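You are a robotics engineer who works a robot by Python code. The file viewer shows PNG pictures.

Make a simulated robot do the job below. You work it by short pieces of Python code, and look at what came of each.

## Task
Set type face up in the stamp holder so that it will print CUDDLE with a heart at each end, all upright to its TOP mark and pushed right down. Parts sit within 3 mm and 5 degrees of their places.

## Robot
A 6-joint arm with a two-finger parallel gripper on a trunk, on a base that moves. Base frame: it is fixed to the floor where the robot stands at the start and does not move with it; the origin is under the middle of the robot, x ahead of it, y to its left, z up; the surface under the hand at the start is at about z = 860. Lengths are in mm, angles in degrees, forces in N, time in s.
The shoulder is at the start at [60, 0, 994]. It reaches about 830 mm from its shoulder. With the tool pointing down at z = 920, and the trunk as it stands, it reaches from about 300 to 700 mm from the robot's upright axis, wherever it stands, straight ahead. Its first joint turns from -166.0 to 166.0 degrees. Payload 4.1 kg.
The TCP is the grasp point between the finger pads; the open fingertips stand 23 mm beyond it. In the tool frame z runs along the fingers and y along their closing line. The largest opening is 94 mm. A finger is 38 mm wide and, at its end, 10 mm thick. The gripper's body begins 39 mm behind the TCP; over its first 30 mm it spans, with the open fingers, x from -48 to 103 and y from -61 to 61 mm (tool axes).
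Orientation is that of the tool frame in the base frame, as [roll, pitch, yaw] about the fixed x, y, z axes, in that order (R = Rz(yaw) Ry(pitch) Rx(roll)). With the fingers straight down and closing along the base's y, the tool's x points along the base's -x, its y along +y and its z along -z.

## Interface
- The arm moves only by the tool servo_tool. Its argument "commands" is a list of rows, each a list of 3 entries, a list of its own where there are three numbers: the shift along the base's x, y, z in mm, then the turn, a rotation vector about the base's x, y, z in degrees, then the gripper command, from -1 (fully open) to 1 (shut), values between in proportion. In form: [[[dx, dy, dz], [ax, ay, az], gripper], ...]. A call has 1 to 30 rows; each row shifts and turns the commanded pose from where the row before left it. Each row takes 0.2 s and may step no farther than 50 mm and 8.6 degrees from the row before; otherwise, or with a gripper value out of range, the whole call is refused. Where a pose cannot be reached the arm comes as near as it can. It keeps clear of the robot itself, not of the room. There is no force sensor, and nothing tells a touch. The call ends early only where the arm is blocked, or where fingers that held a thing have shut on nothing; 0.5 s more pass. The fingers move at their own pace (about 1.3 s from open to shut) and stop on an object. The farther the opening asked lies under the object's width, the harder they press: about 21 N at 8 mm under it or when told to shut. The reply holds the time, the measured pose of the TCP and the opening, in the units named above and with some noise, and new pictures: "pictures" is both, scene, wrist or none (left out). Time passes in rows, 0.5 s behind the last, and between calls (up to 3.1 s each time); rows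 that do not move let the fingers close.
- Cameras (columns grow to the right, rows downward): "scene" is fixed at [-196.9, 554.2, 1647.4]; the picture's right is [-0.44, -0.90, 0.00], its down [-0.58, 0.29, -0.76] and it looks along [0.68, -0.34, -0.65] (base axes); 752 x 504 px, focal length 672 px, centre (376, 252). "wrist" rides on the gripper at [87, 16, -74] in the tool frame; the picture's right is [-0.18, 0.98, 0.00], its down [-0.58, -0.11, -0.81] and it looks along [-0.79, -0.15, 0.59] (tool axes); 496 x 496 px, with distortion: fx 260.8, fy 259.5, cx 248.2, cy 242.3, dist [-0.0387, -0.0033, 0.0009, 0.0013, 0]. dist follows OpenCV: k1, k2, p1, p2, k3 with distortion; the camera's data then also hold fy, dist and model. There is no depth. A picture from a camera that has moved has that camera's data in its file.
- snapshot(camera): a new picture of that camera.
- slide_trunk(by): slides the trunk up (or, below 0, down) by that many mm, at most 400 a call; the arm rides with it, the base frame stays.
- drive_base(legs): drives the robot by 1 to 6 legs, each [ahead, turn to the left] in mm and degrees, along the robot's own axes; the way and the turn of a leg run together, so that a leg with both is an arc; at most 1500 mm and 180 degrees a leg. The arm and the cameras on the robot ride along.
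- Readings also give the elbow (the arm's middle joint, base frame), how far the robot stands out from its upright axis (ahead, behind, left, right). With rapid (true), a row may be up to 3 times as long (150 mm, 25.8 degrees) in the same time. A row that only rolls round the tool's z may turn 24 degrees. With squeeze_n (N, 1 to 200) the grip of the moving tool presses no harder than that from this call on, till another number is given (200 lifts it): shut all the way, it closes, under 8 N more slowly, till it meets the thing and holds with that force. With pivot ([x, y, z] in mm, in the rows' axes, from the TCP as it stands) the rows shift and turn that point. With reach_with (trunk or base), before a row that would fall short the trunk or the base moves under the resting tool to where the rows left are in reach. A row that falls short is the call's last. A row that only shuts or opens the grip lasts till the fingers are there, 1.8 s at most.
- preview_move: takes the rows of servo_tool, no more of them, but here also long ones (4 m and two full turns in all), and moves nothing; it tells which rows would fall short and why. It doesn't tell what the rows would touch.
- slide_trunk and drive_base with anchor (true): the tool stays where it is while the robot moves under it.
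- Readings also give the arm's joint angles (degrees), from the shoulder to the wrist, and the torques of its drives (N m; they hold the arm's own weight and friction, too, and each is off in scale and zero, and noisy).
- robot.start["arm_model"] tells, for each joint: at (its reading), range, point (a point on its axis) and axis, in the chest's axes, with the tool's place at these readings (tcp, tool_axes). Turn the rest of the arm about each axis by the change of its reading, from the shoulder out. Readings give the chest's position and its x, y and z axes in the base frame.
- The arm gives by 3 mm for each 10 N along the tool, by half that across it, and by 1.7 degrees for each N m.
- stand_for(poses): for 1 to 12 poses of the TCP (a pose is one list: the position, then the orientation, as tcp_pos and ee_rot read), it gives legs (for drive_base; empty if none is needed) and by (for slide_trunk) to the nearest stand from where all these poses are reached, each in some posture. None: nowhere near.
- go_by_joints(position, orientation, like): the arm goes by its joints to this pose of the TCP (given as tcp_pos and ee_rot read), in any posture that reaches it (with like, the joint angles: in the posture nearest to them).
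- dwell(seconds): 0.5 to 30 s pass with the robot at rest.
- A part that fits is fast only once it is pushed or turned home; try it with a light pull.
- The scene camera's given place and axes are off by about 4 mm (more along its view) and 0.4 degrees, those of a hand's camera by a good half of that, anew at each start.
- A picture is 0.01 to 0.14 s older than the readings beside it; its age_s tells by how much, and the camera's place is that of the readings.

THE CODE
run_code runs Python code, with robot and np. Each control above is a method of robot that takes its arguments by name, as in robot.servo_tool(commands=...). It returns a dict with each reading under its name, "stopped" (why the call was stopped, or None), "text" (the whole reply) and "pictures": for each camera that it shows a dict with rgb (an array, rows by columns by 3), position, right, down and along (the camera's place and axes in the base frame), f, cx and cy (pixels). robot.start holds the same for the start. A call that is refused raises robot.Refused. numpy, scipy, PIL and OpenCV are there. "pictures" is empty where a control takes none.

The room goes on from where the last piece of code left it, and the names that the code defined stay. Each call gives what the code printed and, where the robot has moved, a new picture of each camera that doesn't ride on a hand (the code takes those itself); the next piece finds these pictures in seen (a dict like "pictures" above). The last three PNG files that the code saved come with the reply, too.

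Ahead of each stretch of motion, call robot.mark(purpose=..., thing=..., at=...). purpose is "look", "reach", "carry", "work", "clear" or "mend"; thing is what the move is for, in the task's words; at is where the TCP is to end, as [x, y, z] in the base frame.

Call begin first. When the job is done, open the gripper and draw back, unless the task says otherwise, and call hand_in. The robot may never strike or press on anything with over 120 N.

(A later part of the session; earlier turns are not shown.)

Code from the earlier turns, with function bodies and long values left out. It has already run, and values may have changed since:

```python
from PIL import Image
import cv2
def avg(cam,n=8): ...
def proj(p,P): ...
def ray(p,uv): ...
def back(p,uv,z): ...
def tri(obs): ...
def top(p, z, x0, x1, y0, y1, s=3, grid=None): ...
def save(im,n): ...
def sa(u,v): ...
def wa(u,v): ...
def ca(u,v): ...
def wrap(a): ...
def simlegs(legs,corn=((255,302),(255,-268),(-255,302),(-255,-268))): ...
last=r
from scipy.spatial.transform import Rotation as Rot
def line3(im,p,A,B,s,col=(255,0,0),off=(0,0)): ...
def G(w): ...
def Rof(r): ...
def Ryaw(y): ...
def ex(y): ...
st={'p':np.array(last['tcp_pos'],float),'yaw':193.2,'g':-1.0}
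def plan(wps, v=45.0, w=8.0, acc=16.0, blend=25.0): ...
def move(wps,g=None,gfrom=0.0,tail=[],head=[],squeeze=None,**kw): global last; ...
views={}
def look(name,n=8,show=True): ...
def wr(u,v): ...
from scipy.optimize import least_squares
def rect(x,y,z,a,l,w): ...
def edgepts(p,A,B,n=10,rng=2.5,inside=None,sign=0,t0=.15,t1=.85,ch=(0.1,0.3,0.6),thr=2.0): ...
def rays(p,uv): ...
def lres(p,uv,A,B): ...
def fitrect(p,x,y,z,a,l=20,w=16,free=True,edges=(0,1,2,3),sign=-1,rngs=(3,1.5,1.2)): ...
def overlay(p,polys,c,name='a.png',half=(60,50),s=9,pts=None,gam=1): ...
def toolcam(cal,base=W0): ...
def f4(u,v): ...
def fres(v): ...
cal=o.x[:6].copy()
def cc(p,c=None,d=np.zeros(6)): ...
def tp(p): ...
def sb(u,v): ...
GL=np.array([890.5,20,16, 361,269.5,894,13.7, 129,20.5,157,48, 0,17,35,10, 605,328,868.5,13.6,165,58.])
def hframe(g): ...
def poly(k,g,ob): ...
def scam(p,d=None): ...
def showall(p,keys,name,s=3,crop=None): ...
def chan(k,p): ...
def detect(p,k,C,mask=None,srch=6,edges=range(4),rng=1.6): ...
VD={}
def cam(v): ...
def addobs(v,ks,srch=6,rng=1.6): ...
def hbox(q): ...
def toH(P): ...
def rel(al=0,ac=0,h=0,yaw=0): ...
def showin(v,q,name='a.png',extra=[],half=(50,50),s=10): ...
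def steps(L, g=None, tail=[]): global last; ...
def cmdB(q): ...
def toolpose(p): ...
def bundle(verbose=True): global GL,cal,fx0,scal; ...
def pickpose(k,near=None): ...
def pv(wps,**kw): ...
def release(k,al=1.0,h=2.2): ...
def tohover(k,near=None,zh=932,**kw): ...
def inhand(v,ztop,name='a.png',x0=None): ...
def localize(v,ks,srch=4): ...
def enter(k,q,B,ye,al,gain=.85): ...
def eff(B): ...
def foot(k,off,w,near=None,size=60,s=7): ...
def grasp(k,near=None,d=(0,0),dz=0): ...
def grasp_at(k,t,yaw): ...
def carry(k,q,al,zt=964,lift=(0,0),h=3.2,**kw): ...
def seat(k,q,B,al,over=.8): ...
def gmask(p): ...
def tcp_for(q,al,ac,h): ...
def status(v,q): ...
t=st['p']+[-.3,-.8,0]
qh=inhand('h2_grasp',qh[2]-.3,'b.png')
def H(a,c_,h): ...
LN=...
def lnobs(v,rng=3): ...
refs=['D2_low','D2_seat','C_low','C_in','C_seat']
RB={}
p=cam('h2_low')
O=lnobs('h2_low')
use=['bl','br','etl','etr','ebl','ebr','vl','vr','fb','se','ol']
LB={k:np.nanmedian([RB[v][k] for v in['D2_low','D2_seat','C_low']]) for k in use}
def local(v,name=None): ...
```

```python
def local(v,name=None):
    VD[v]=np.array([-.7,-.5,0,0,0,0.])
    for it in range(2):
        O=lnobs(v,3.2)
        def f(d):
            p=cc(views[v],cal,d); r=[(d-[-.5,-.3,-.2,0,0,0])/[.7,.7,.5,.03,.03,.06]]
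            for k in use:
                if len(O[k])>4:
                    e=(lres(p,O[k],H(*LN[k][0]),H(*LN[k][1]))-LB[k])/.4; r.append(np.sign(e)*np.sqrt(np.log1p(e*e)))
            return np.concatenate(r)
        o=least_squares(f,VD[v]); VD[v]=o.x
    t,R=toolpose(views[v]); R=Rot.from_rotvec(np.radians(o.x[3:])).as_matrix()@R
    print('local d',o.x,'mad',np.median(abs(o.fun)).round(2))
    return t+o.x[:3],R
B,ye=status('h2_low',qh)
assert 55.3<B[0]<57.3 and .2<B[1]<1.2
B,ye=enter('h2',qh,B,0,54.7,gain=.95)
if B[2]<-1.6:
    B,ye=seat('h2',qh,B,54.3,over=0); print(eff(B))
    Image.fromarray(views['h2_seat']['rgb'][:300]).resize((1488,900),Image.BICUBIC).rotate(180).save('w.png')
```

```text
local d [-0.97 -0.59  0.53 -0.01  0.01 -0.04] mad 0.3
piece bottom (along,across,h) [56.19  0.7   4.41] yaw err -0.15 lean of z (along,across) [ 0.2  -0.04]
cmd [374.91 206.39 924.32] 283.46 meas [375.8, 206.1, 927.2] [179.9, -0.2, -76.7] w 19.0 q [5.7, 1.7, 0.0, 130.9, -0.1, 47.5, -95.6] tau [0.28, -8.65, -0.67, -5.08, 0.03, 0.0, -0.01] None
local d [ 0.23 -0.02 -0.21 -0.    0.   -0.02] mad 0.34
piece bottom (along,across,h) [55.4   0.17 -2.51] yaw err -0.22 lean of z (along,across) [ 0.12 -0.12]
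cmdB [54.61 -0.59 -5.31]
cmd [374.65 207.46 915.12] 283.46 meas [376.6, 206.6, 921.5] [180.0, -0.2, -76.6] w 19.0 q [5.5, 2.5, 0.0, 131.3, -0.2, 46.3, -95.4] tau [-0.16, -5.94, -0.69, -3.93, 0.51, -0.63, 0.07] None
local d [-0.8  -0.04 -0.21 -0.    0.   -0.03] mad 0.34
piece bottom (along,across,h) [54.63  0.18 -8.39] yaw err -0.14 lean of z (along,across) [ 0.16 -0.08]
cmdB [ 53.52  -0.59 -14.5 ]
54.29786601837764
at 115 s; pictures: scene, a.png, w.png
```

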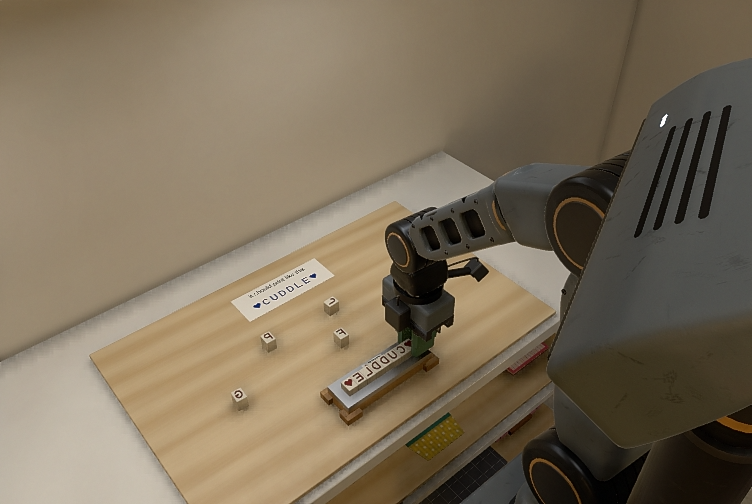

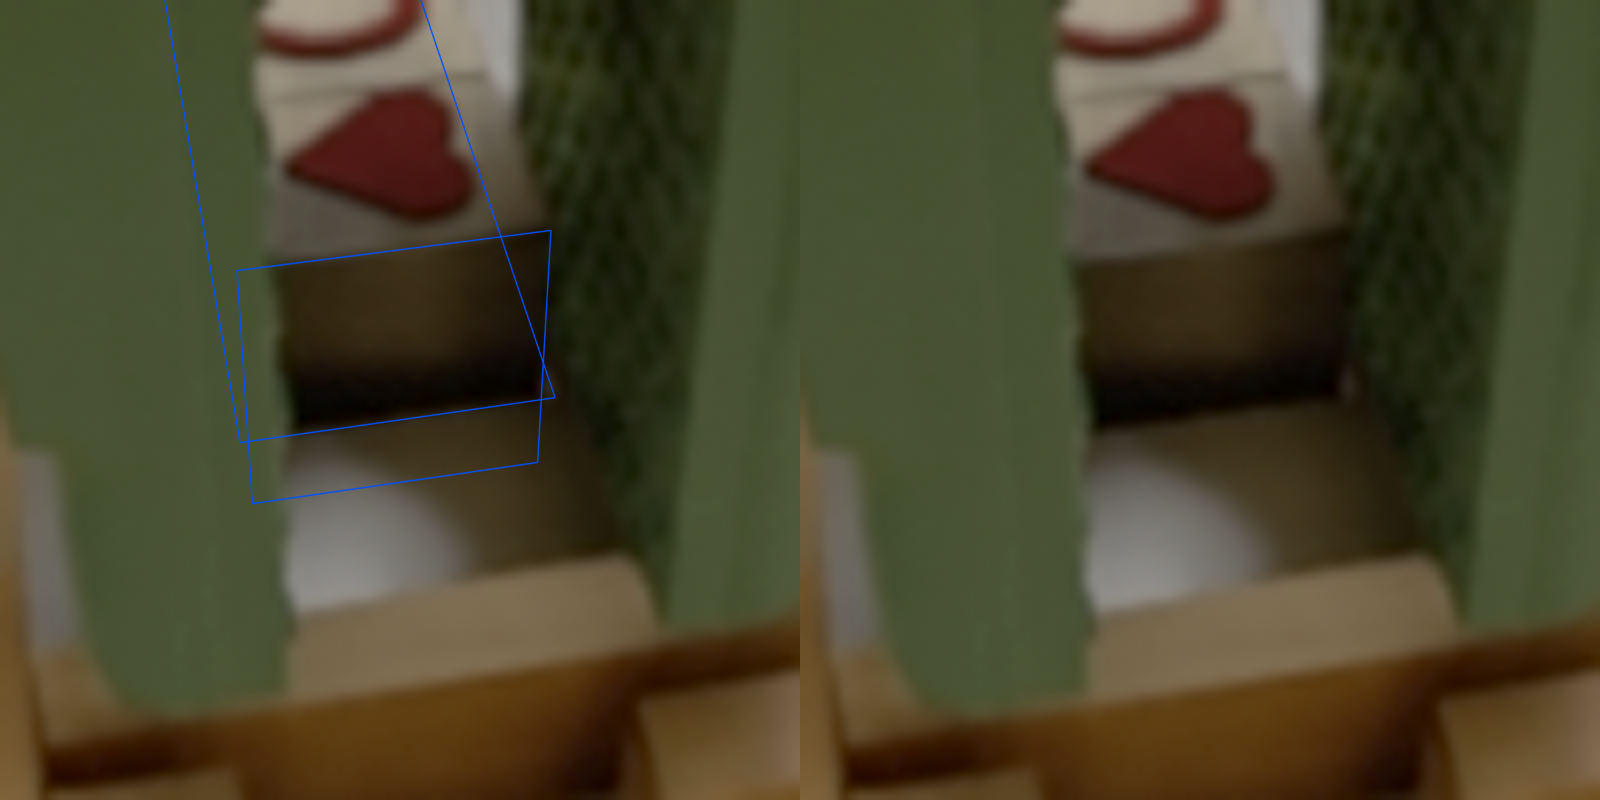

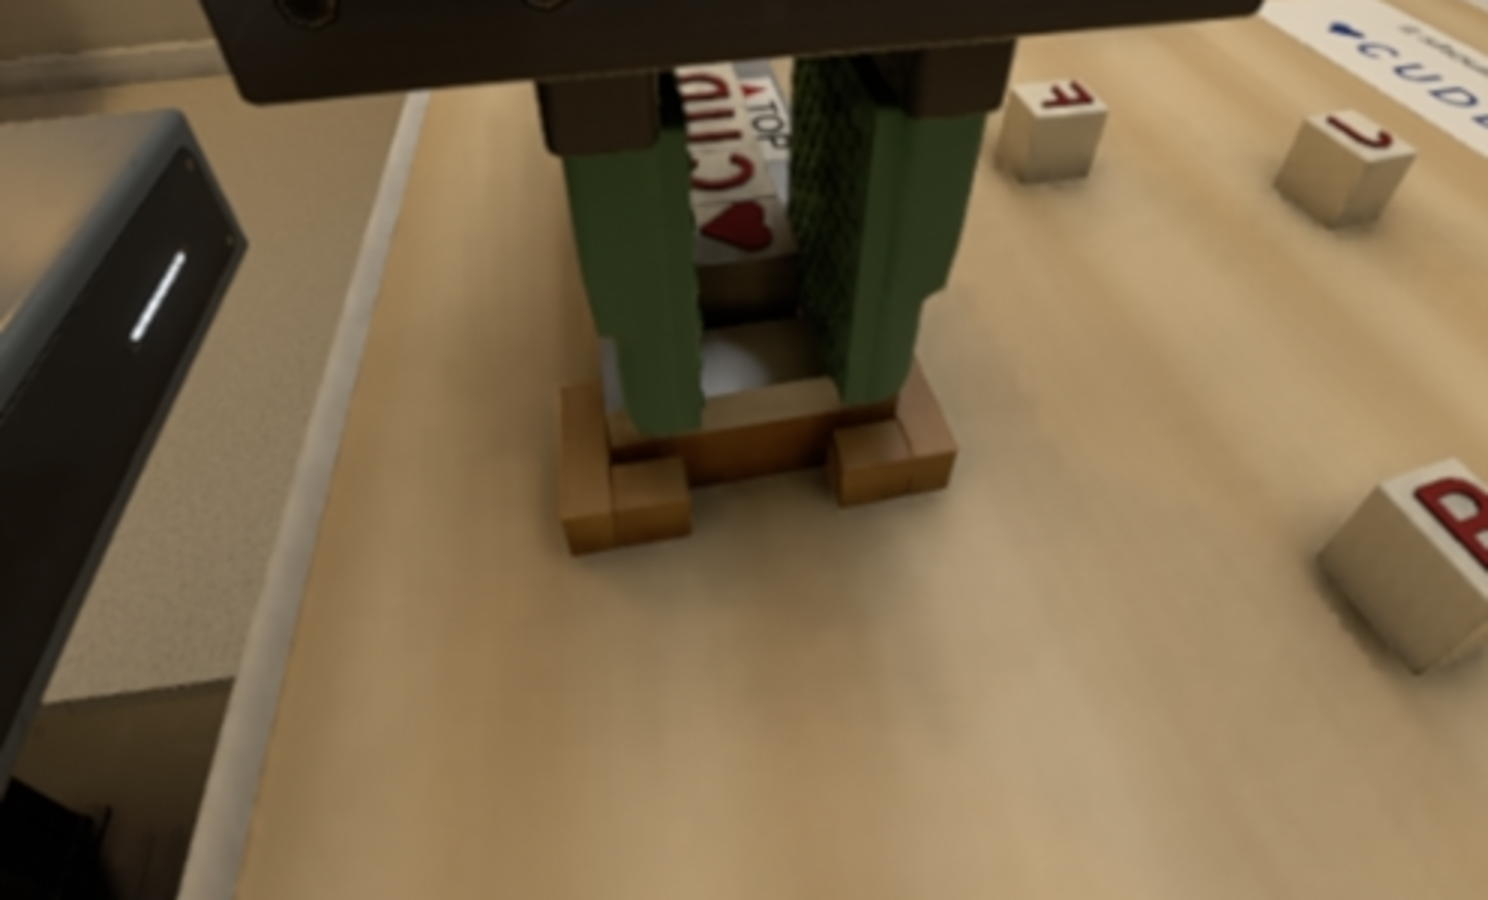

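```python
release('h2',.2,3.4)
robot.mark(purpose='clear',thing='stamp holder',at=[float(st['p'][0]),float(st['p'][1]),1042])
move([[st['p'][0],st['p'][1],1040,st['yaw']]],g=-1.0,acc=12,v=35)
p=look('final'); SF=avg('scene',12)
def htop(p,h,s=9):
    A,C_=np.meshgrid(np.arange(-90,90,1/s),np.arange(38,-38,-1/s)); c,u,v=hframe(GL)
    P=c+A[...,None]*v+C_[...,None]*u+np.array([0,0,h]); uv=proj(p,P).astype(np.float32)
    return cv2.remap(p['rgb'],uv[...,0],uv[...,1],cv2.INTER_CUBIC)
a=htop(scam(SF),12.5); b=htop(cc(p),12.5)
save(np.vstack([a,b,a[:,::-1]]),'a.png')
showall(scam(SF),['B','J','F','P','G','out','card'],'b.png',5,(210,240,470,440))
```

```text
cmd [374.7  207.26 918.52] 283.46 meas [377.2, 207.3, 920.8] [179.8, -0.1, -76.6] w 35.9 q [5.4, 2.5, 0.0, 131.2, -0.1, 46.4, -95.4] tau [0.97, -9.0, -0.81, -4.66, 0.09, 0.05, -0.04] None
7 rows cmd [ 374.7   207.26 1040.  ] 283.46 meas [376.8, 208.5, 1042.4] [179.9, -0.2, -76.7] w 93.7 q [5.4, -8.3, 0.0, 119.6, -0.1, 68.6, -95.4] tau [0.41, -7.27, -0.9, -5.91, -0.06, 0.12, 0.04]
at 118 s; pictures: scene, w.png, b.png
```

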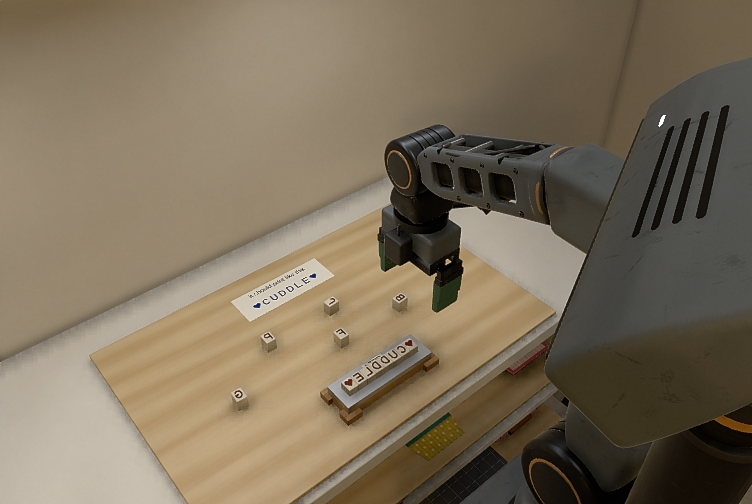

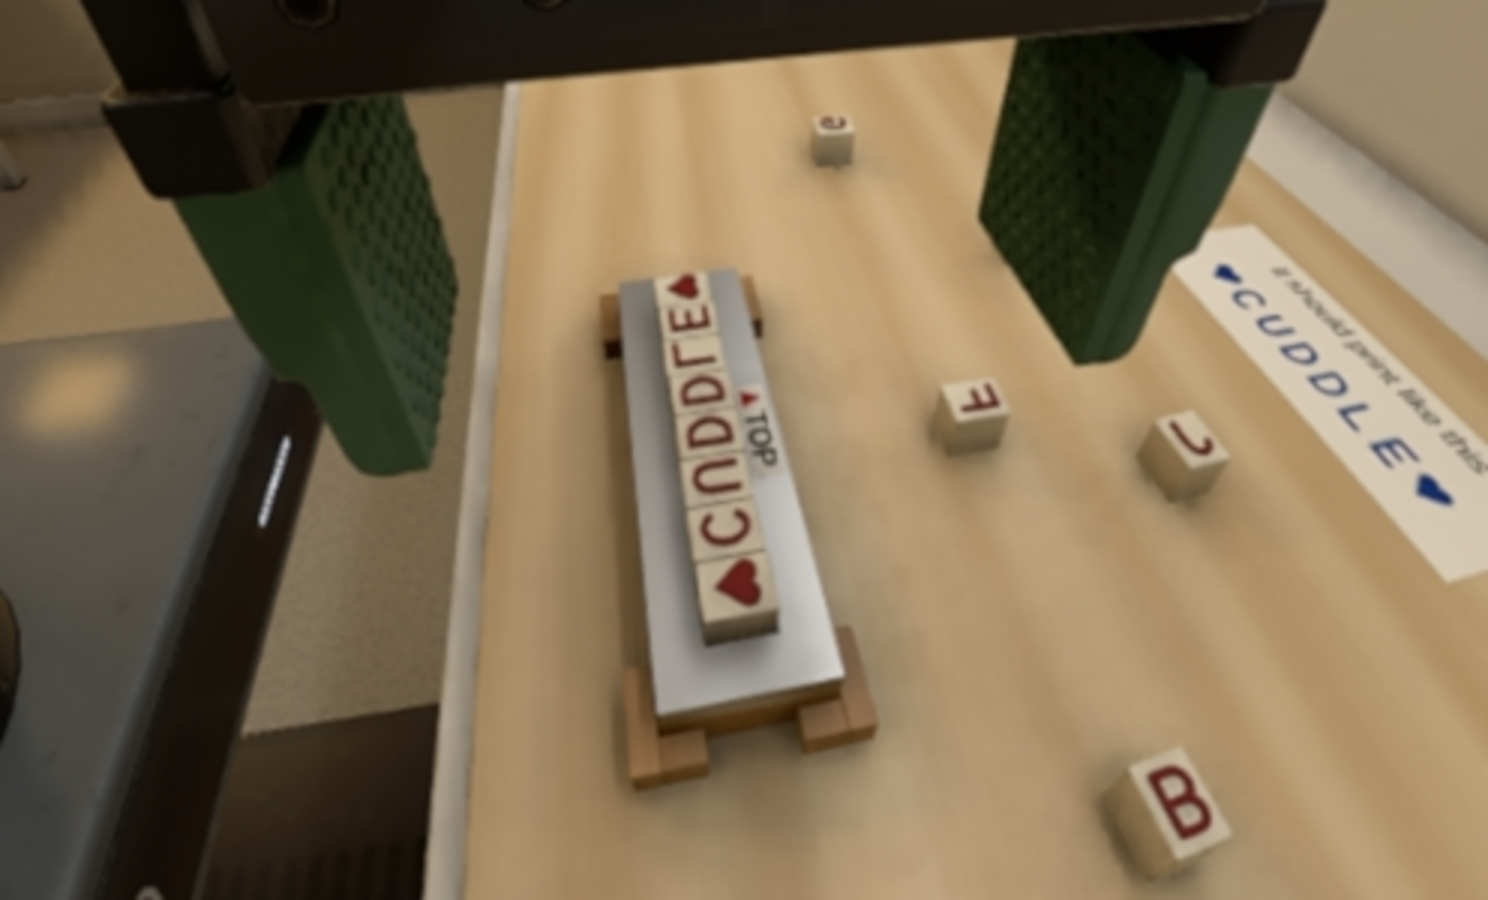

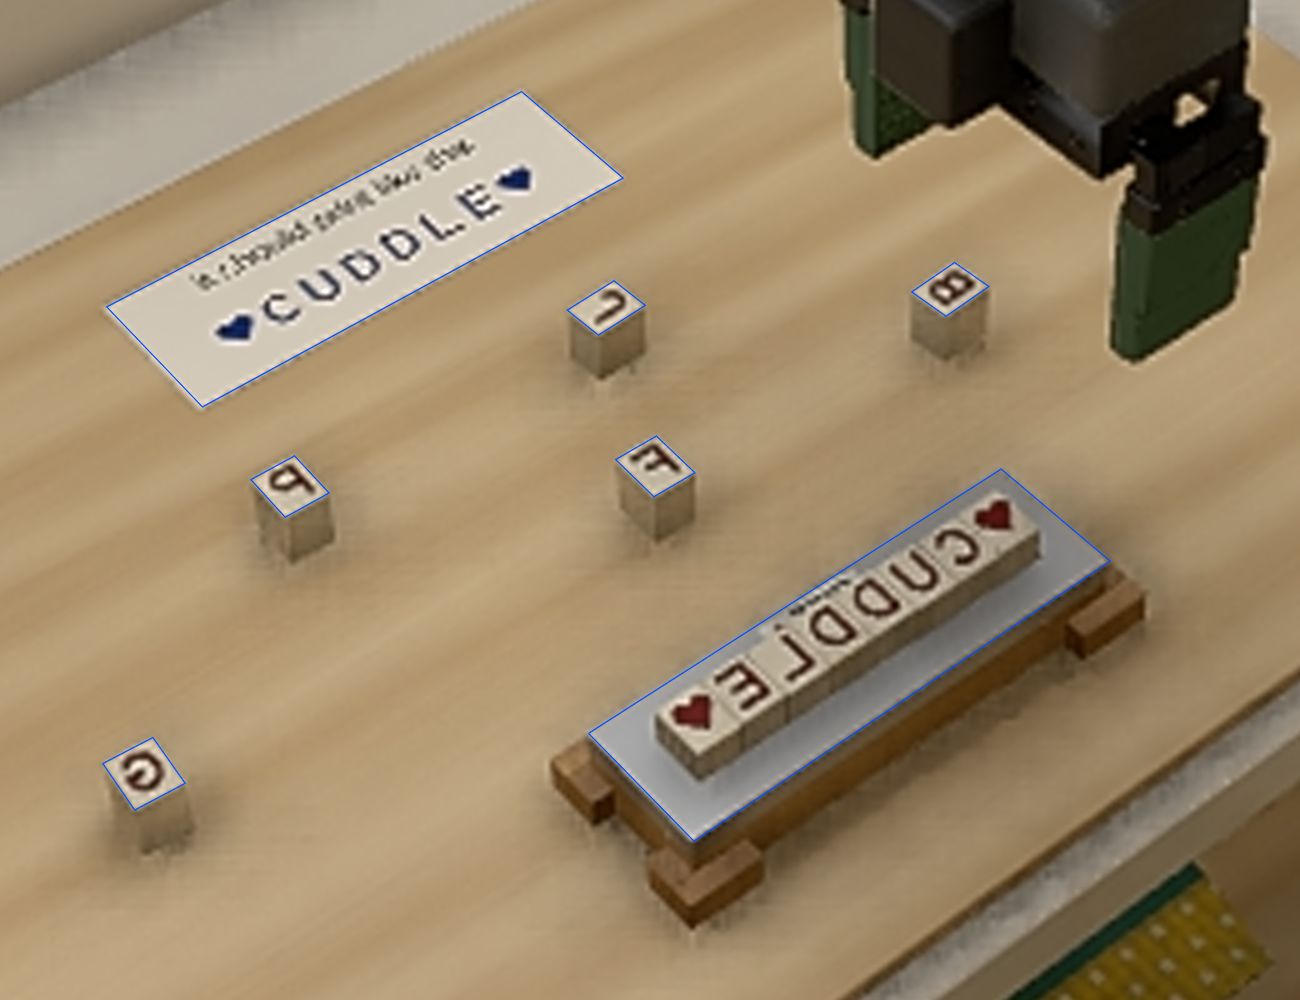

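```python
Image.fromarray(np.vstack([a,b,a[:,::-1]])).resize((1080,1368)).save('final.png')
```

```text
at 118 s; pictures: final.png
```

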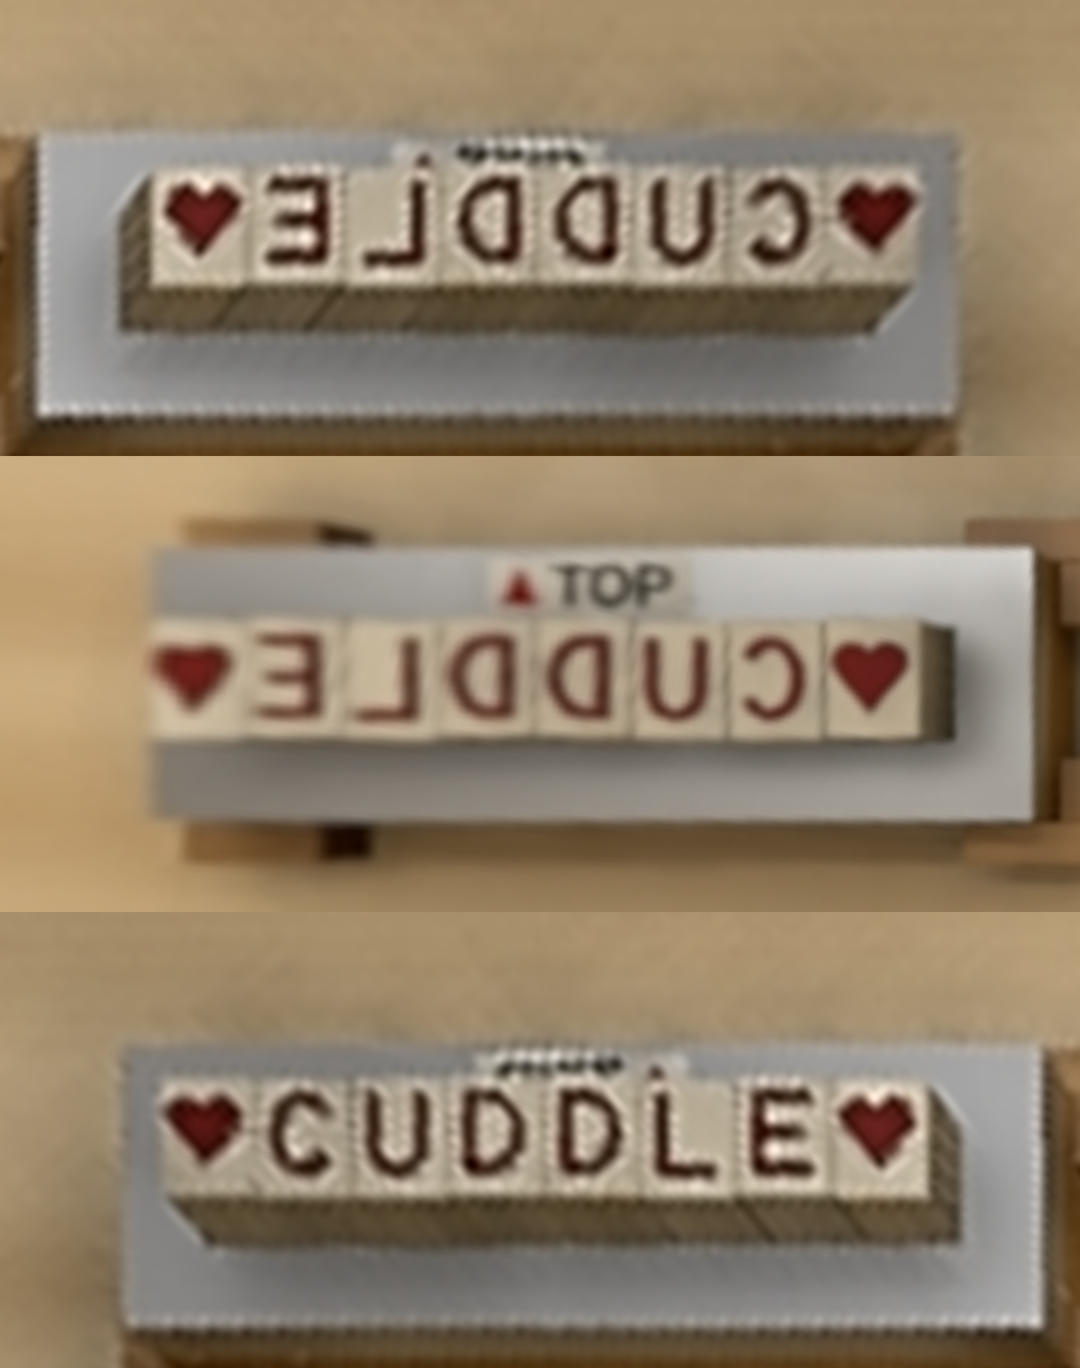

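Request:
hand_in()

```text
Handed in.
```

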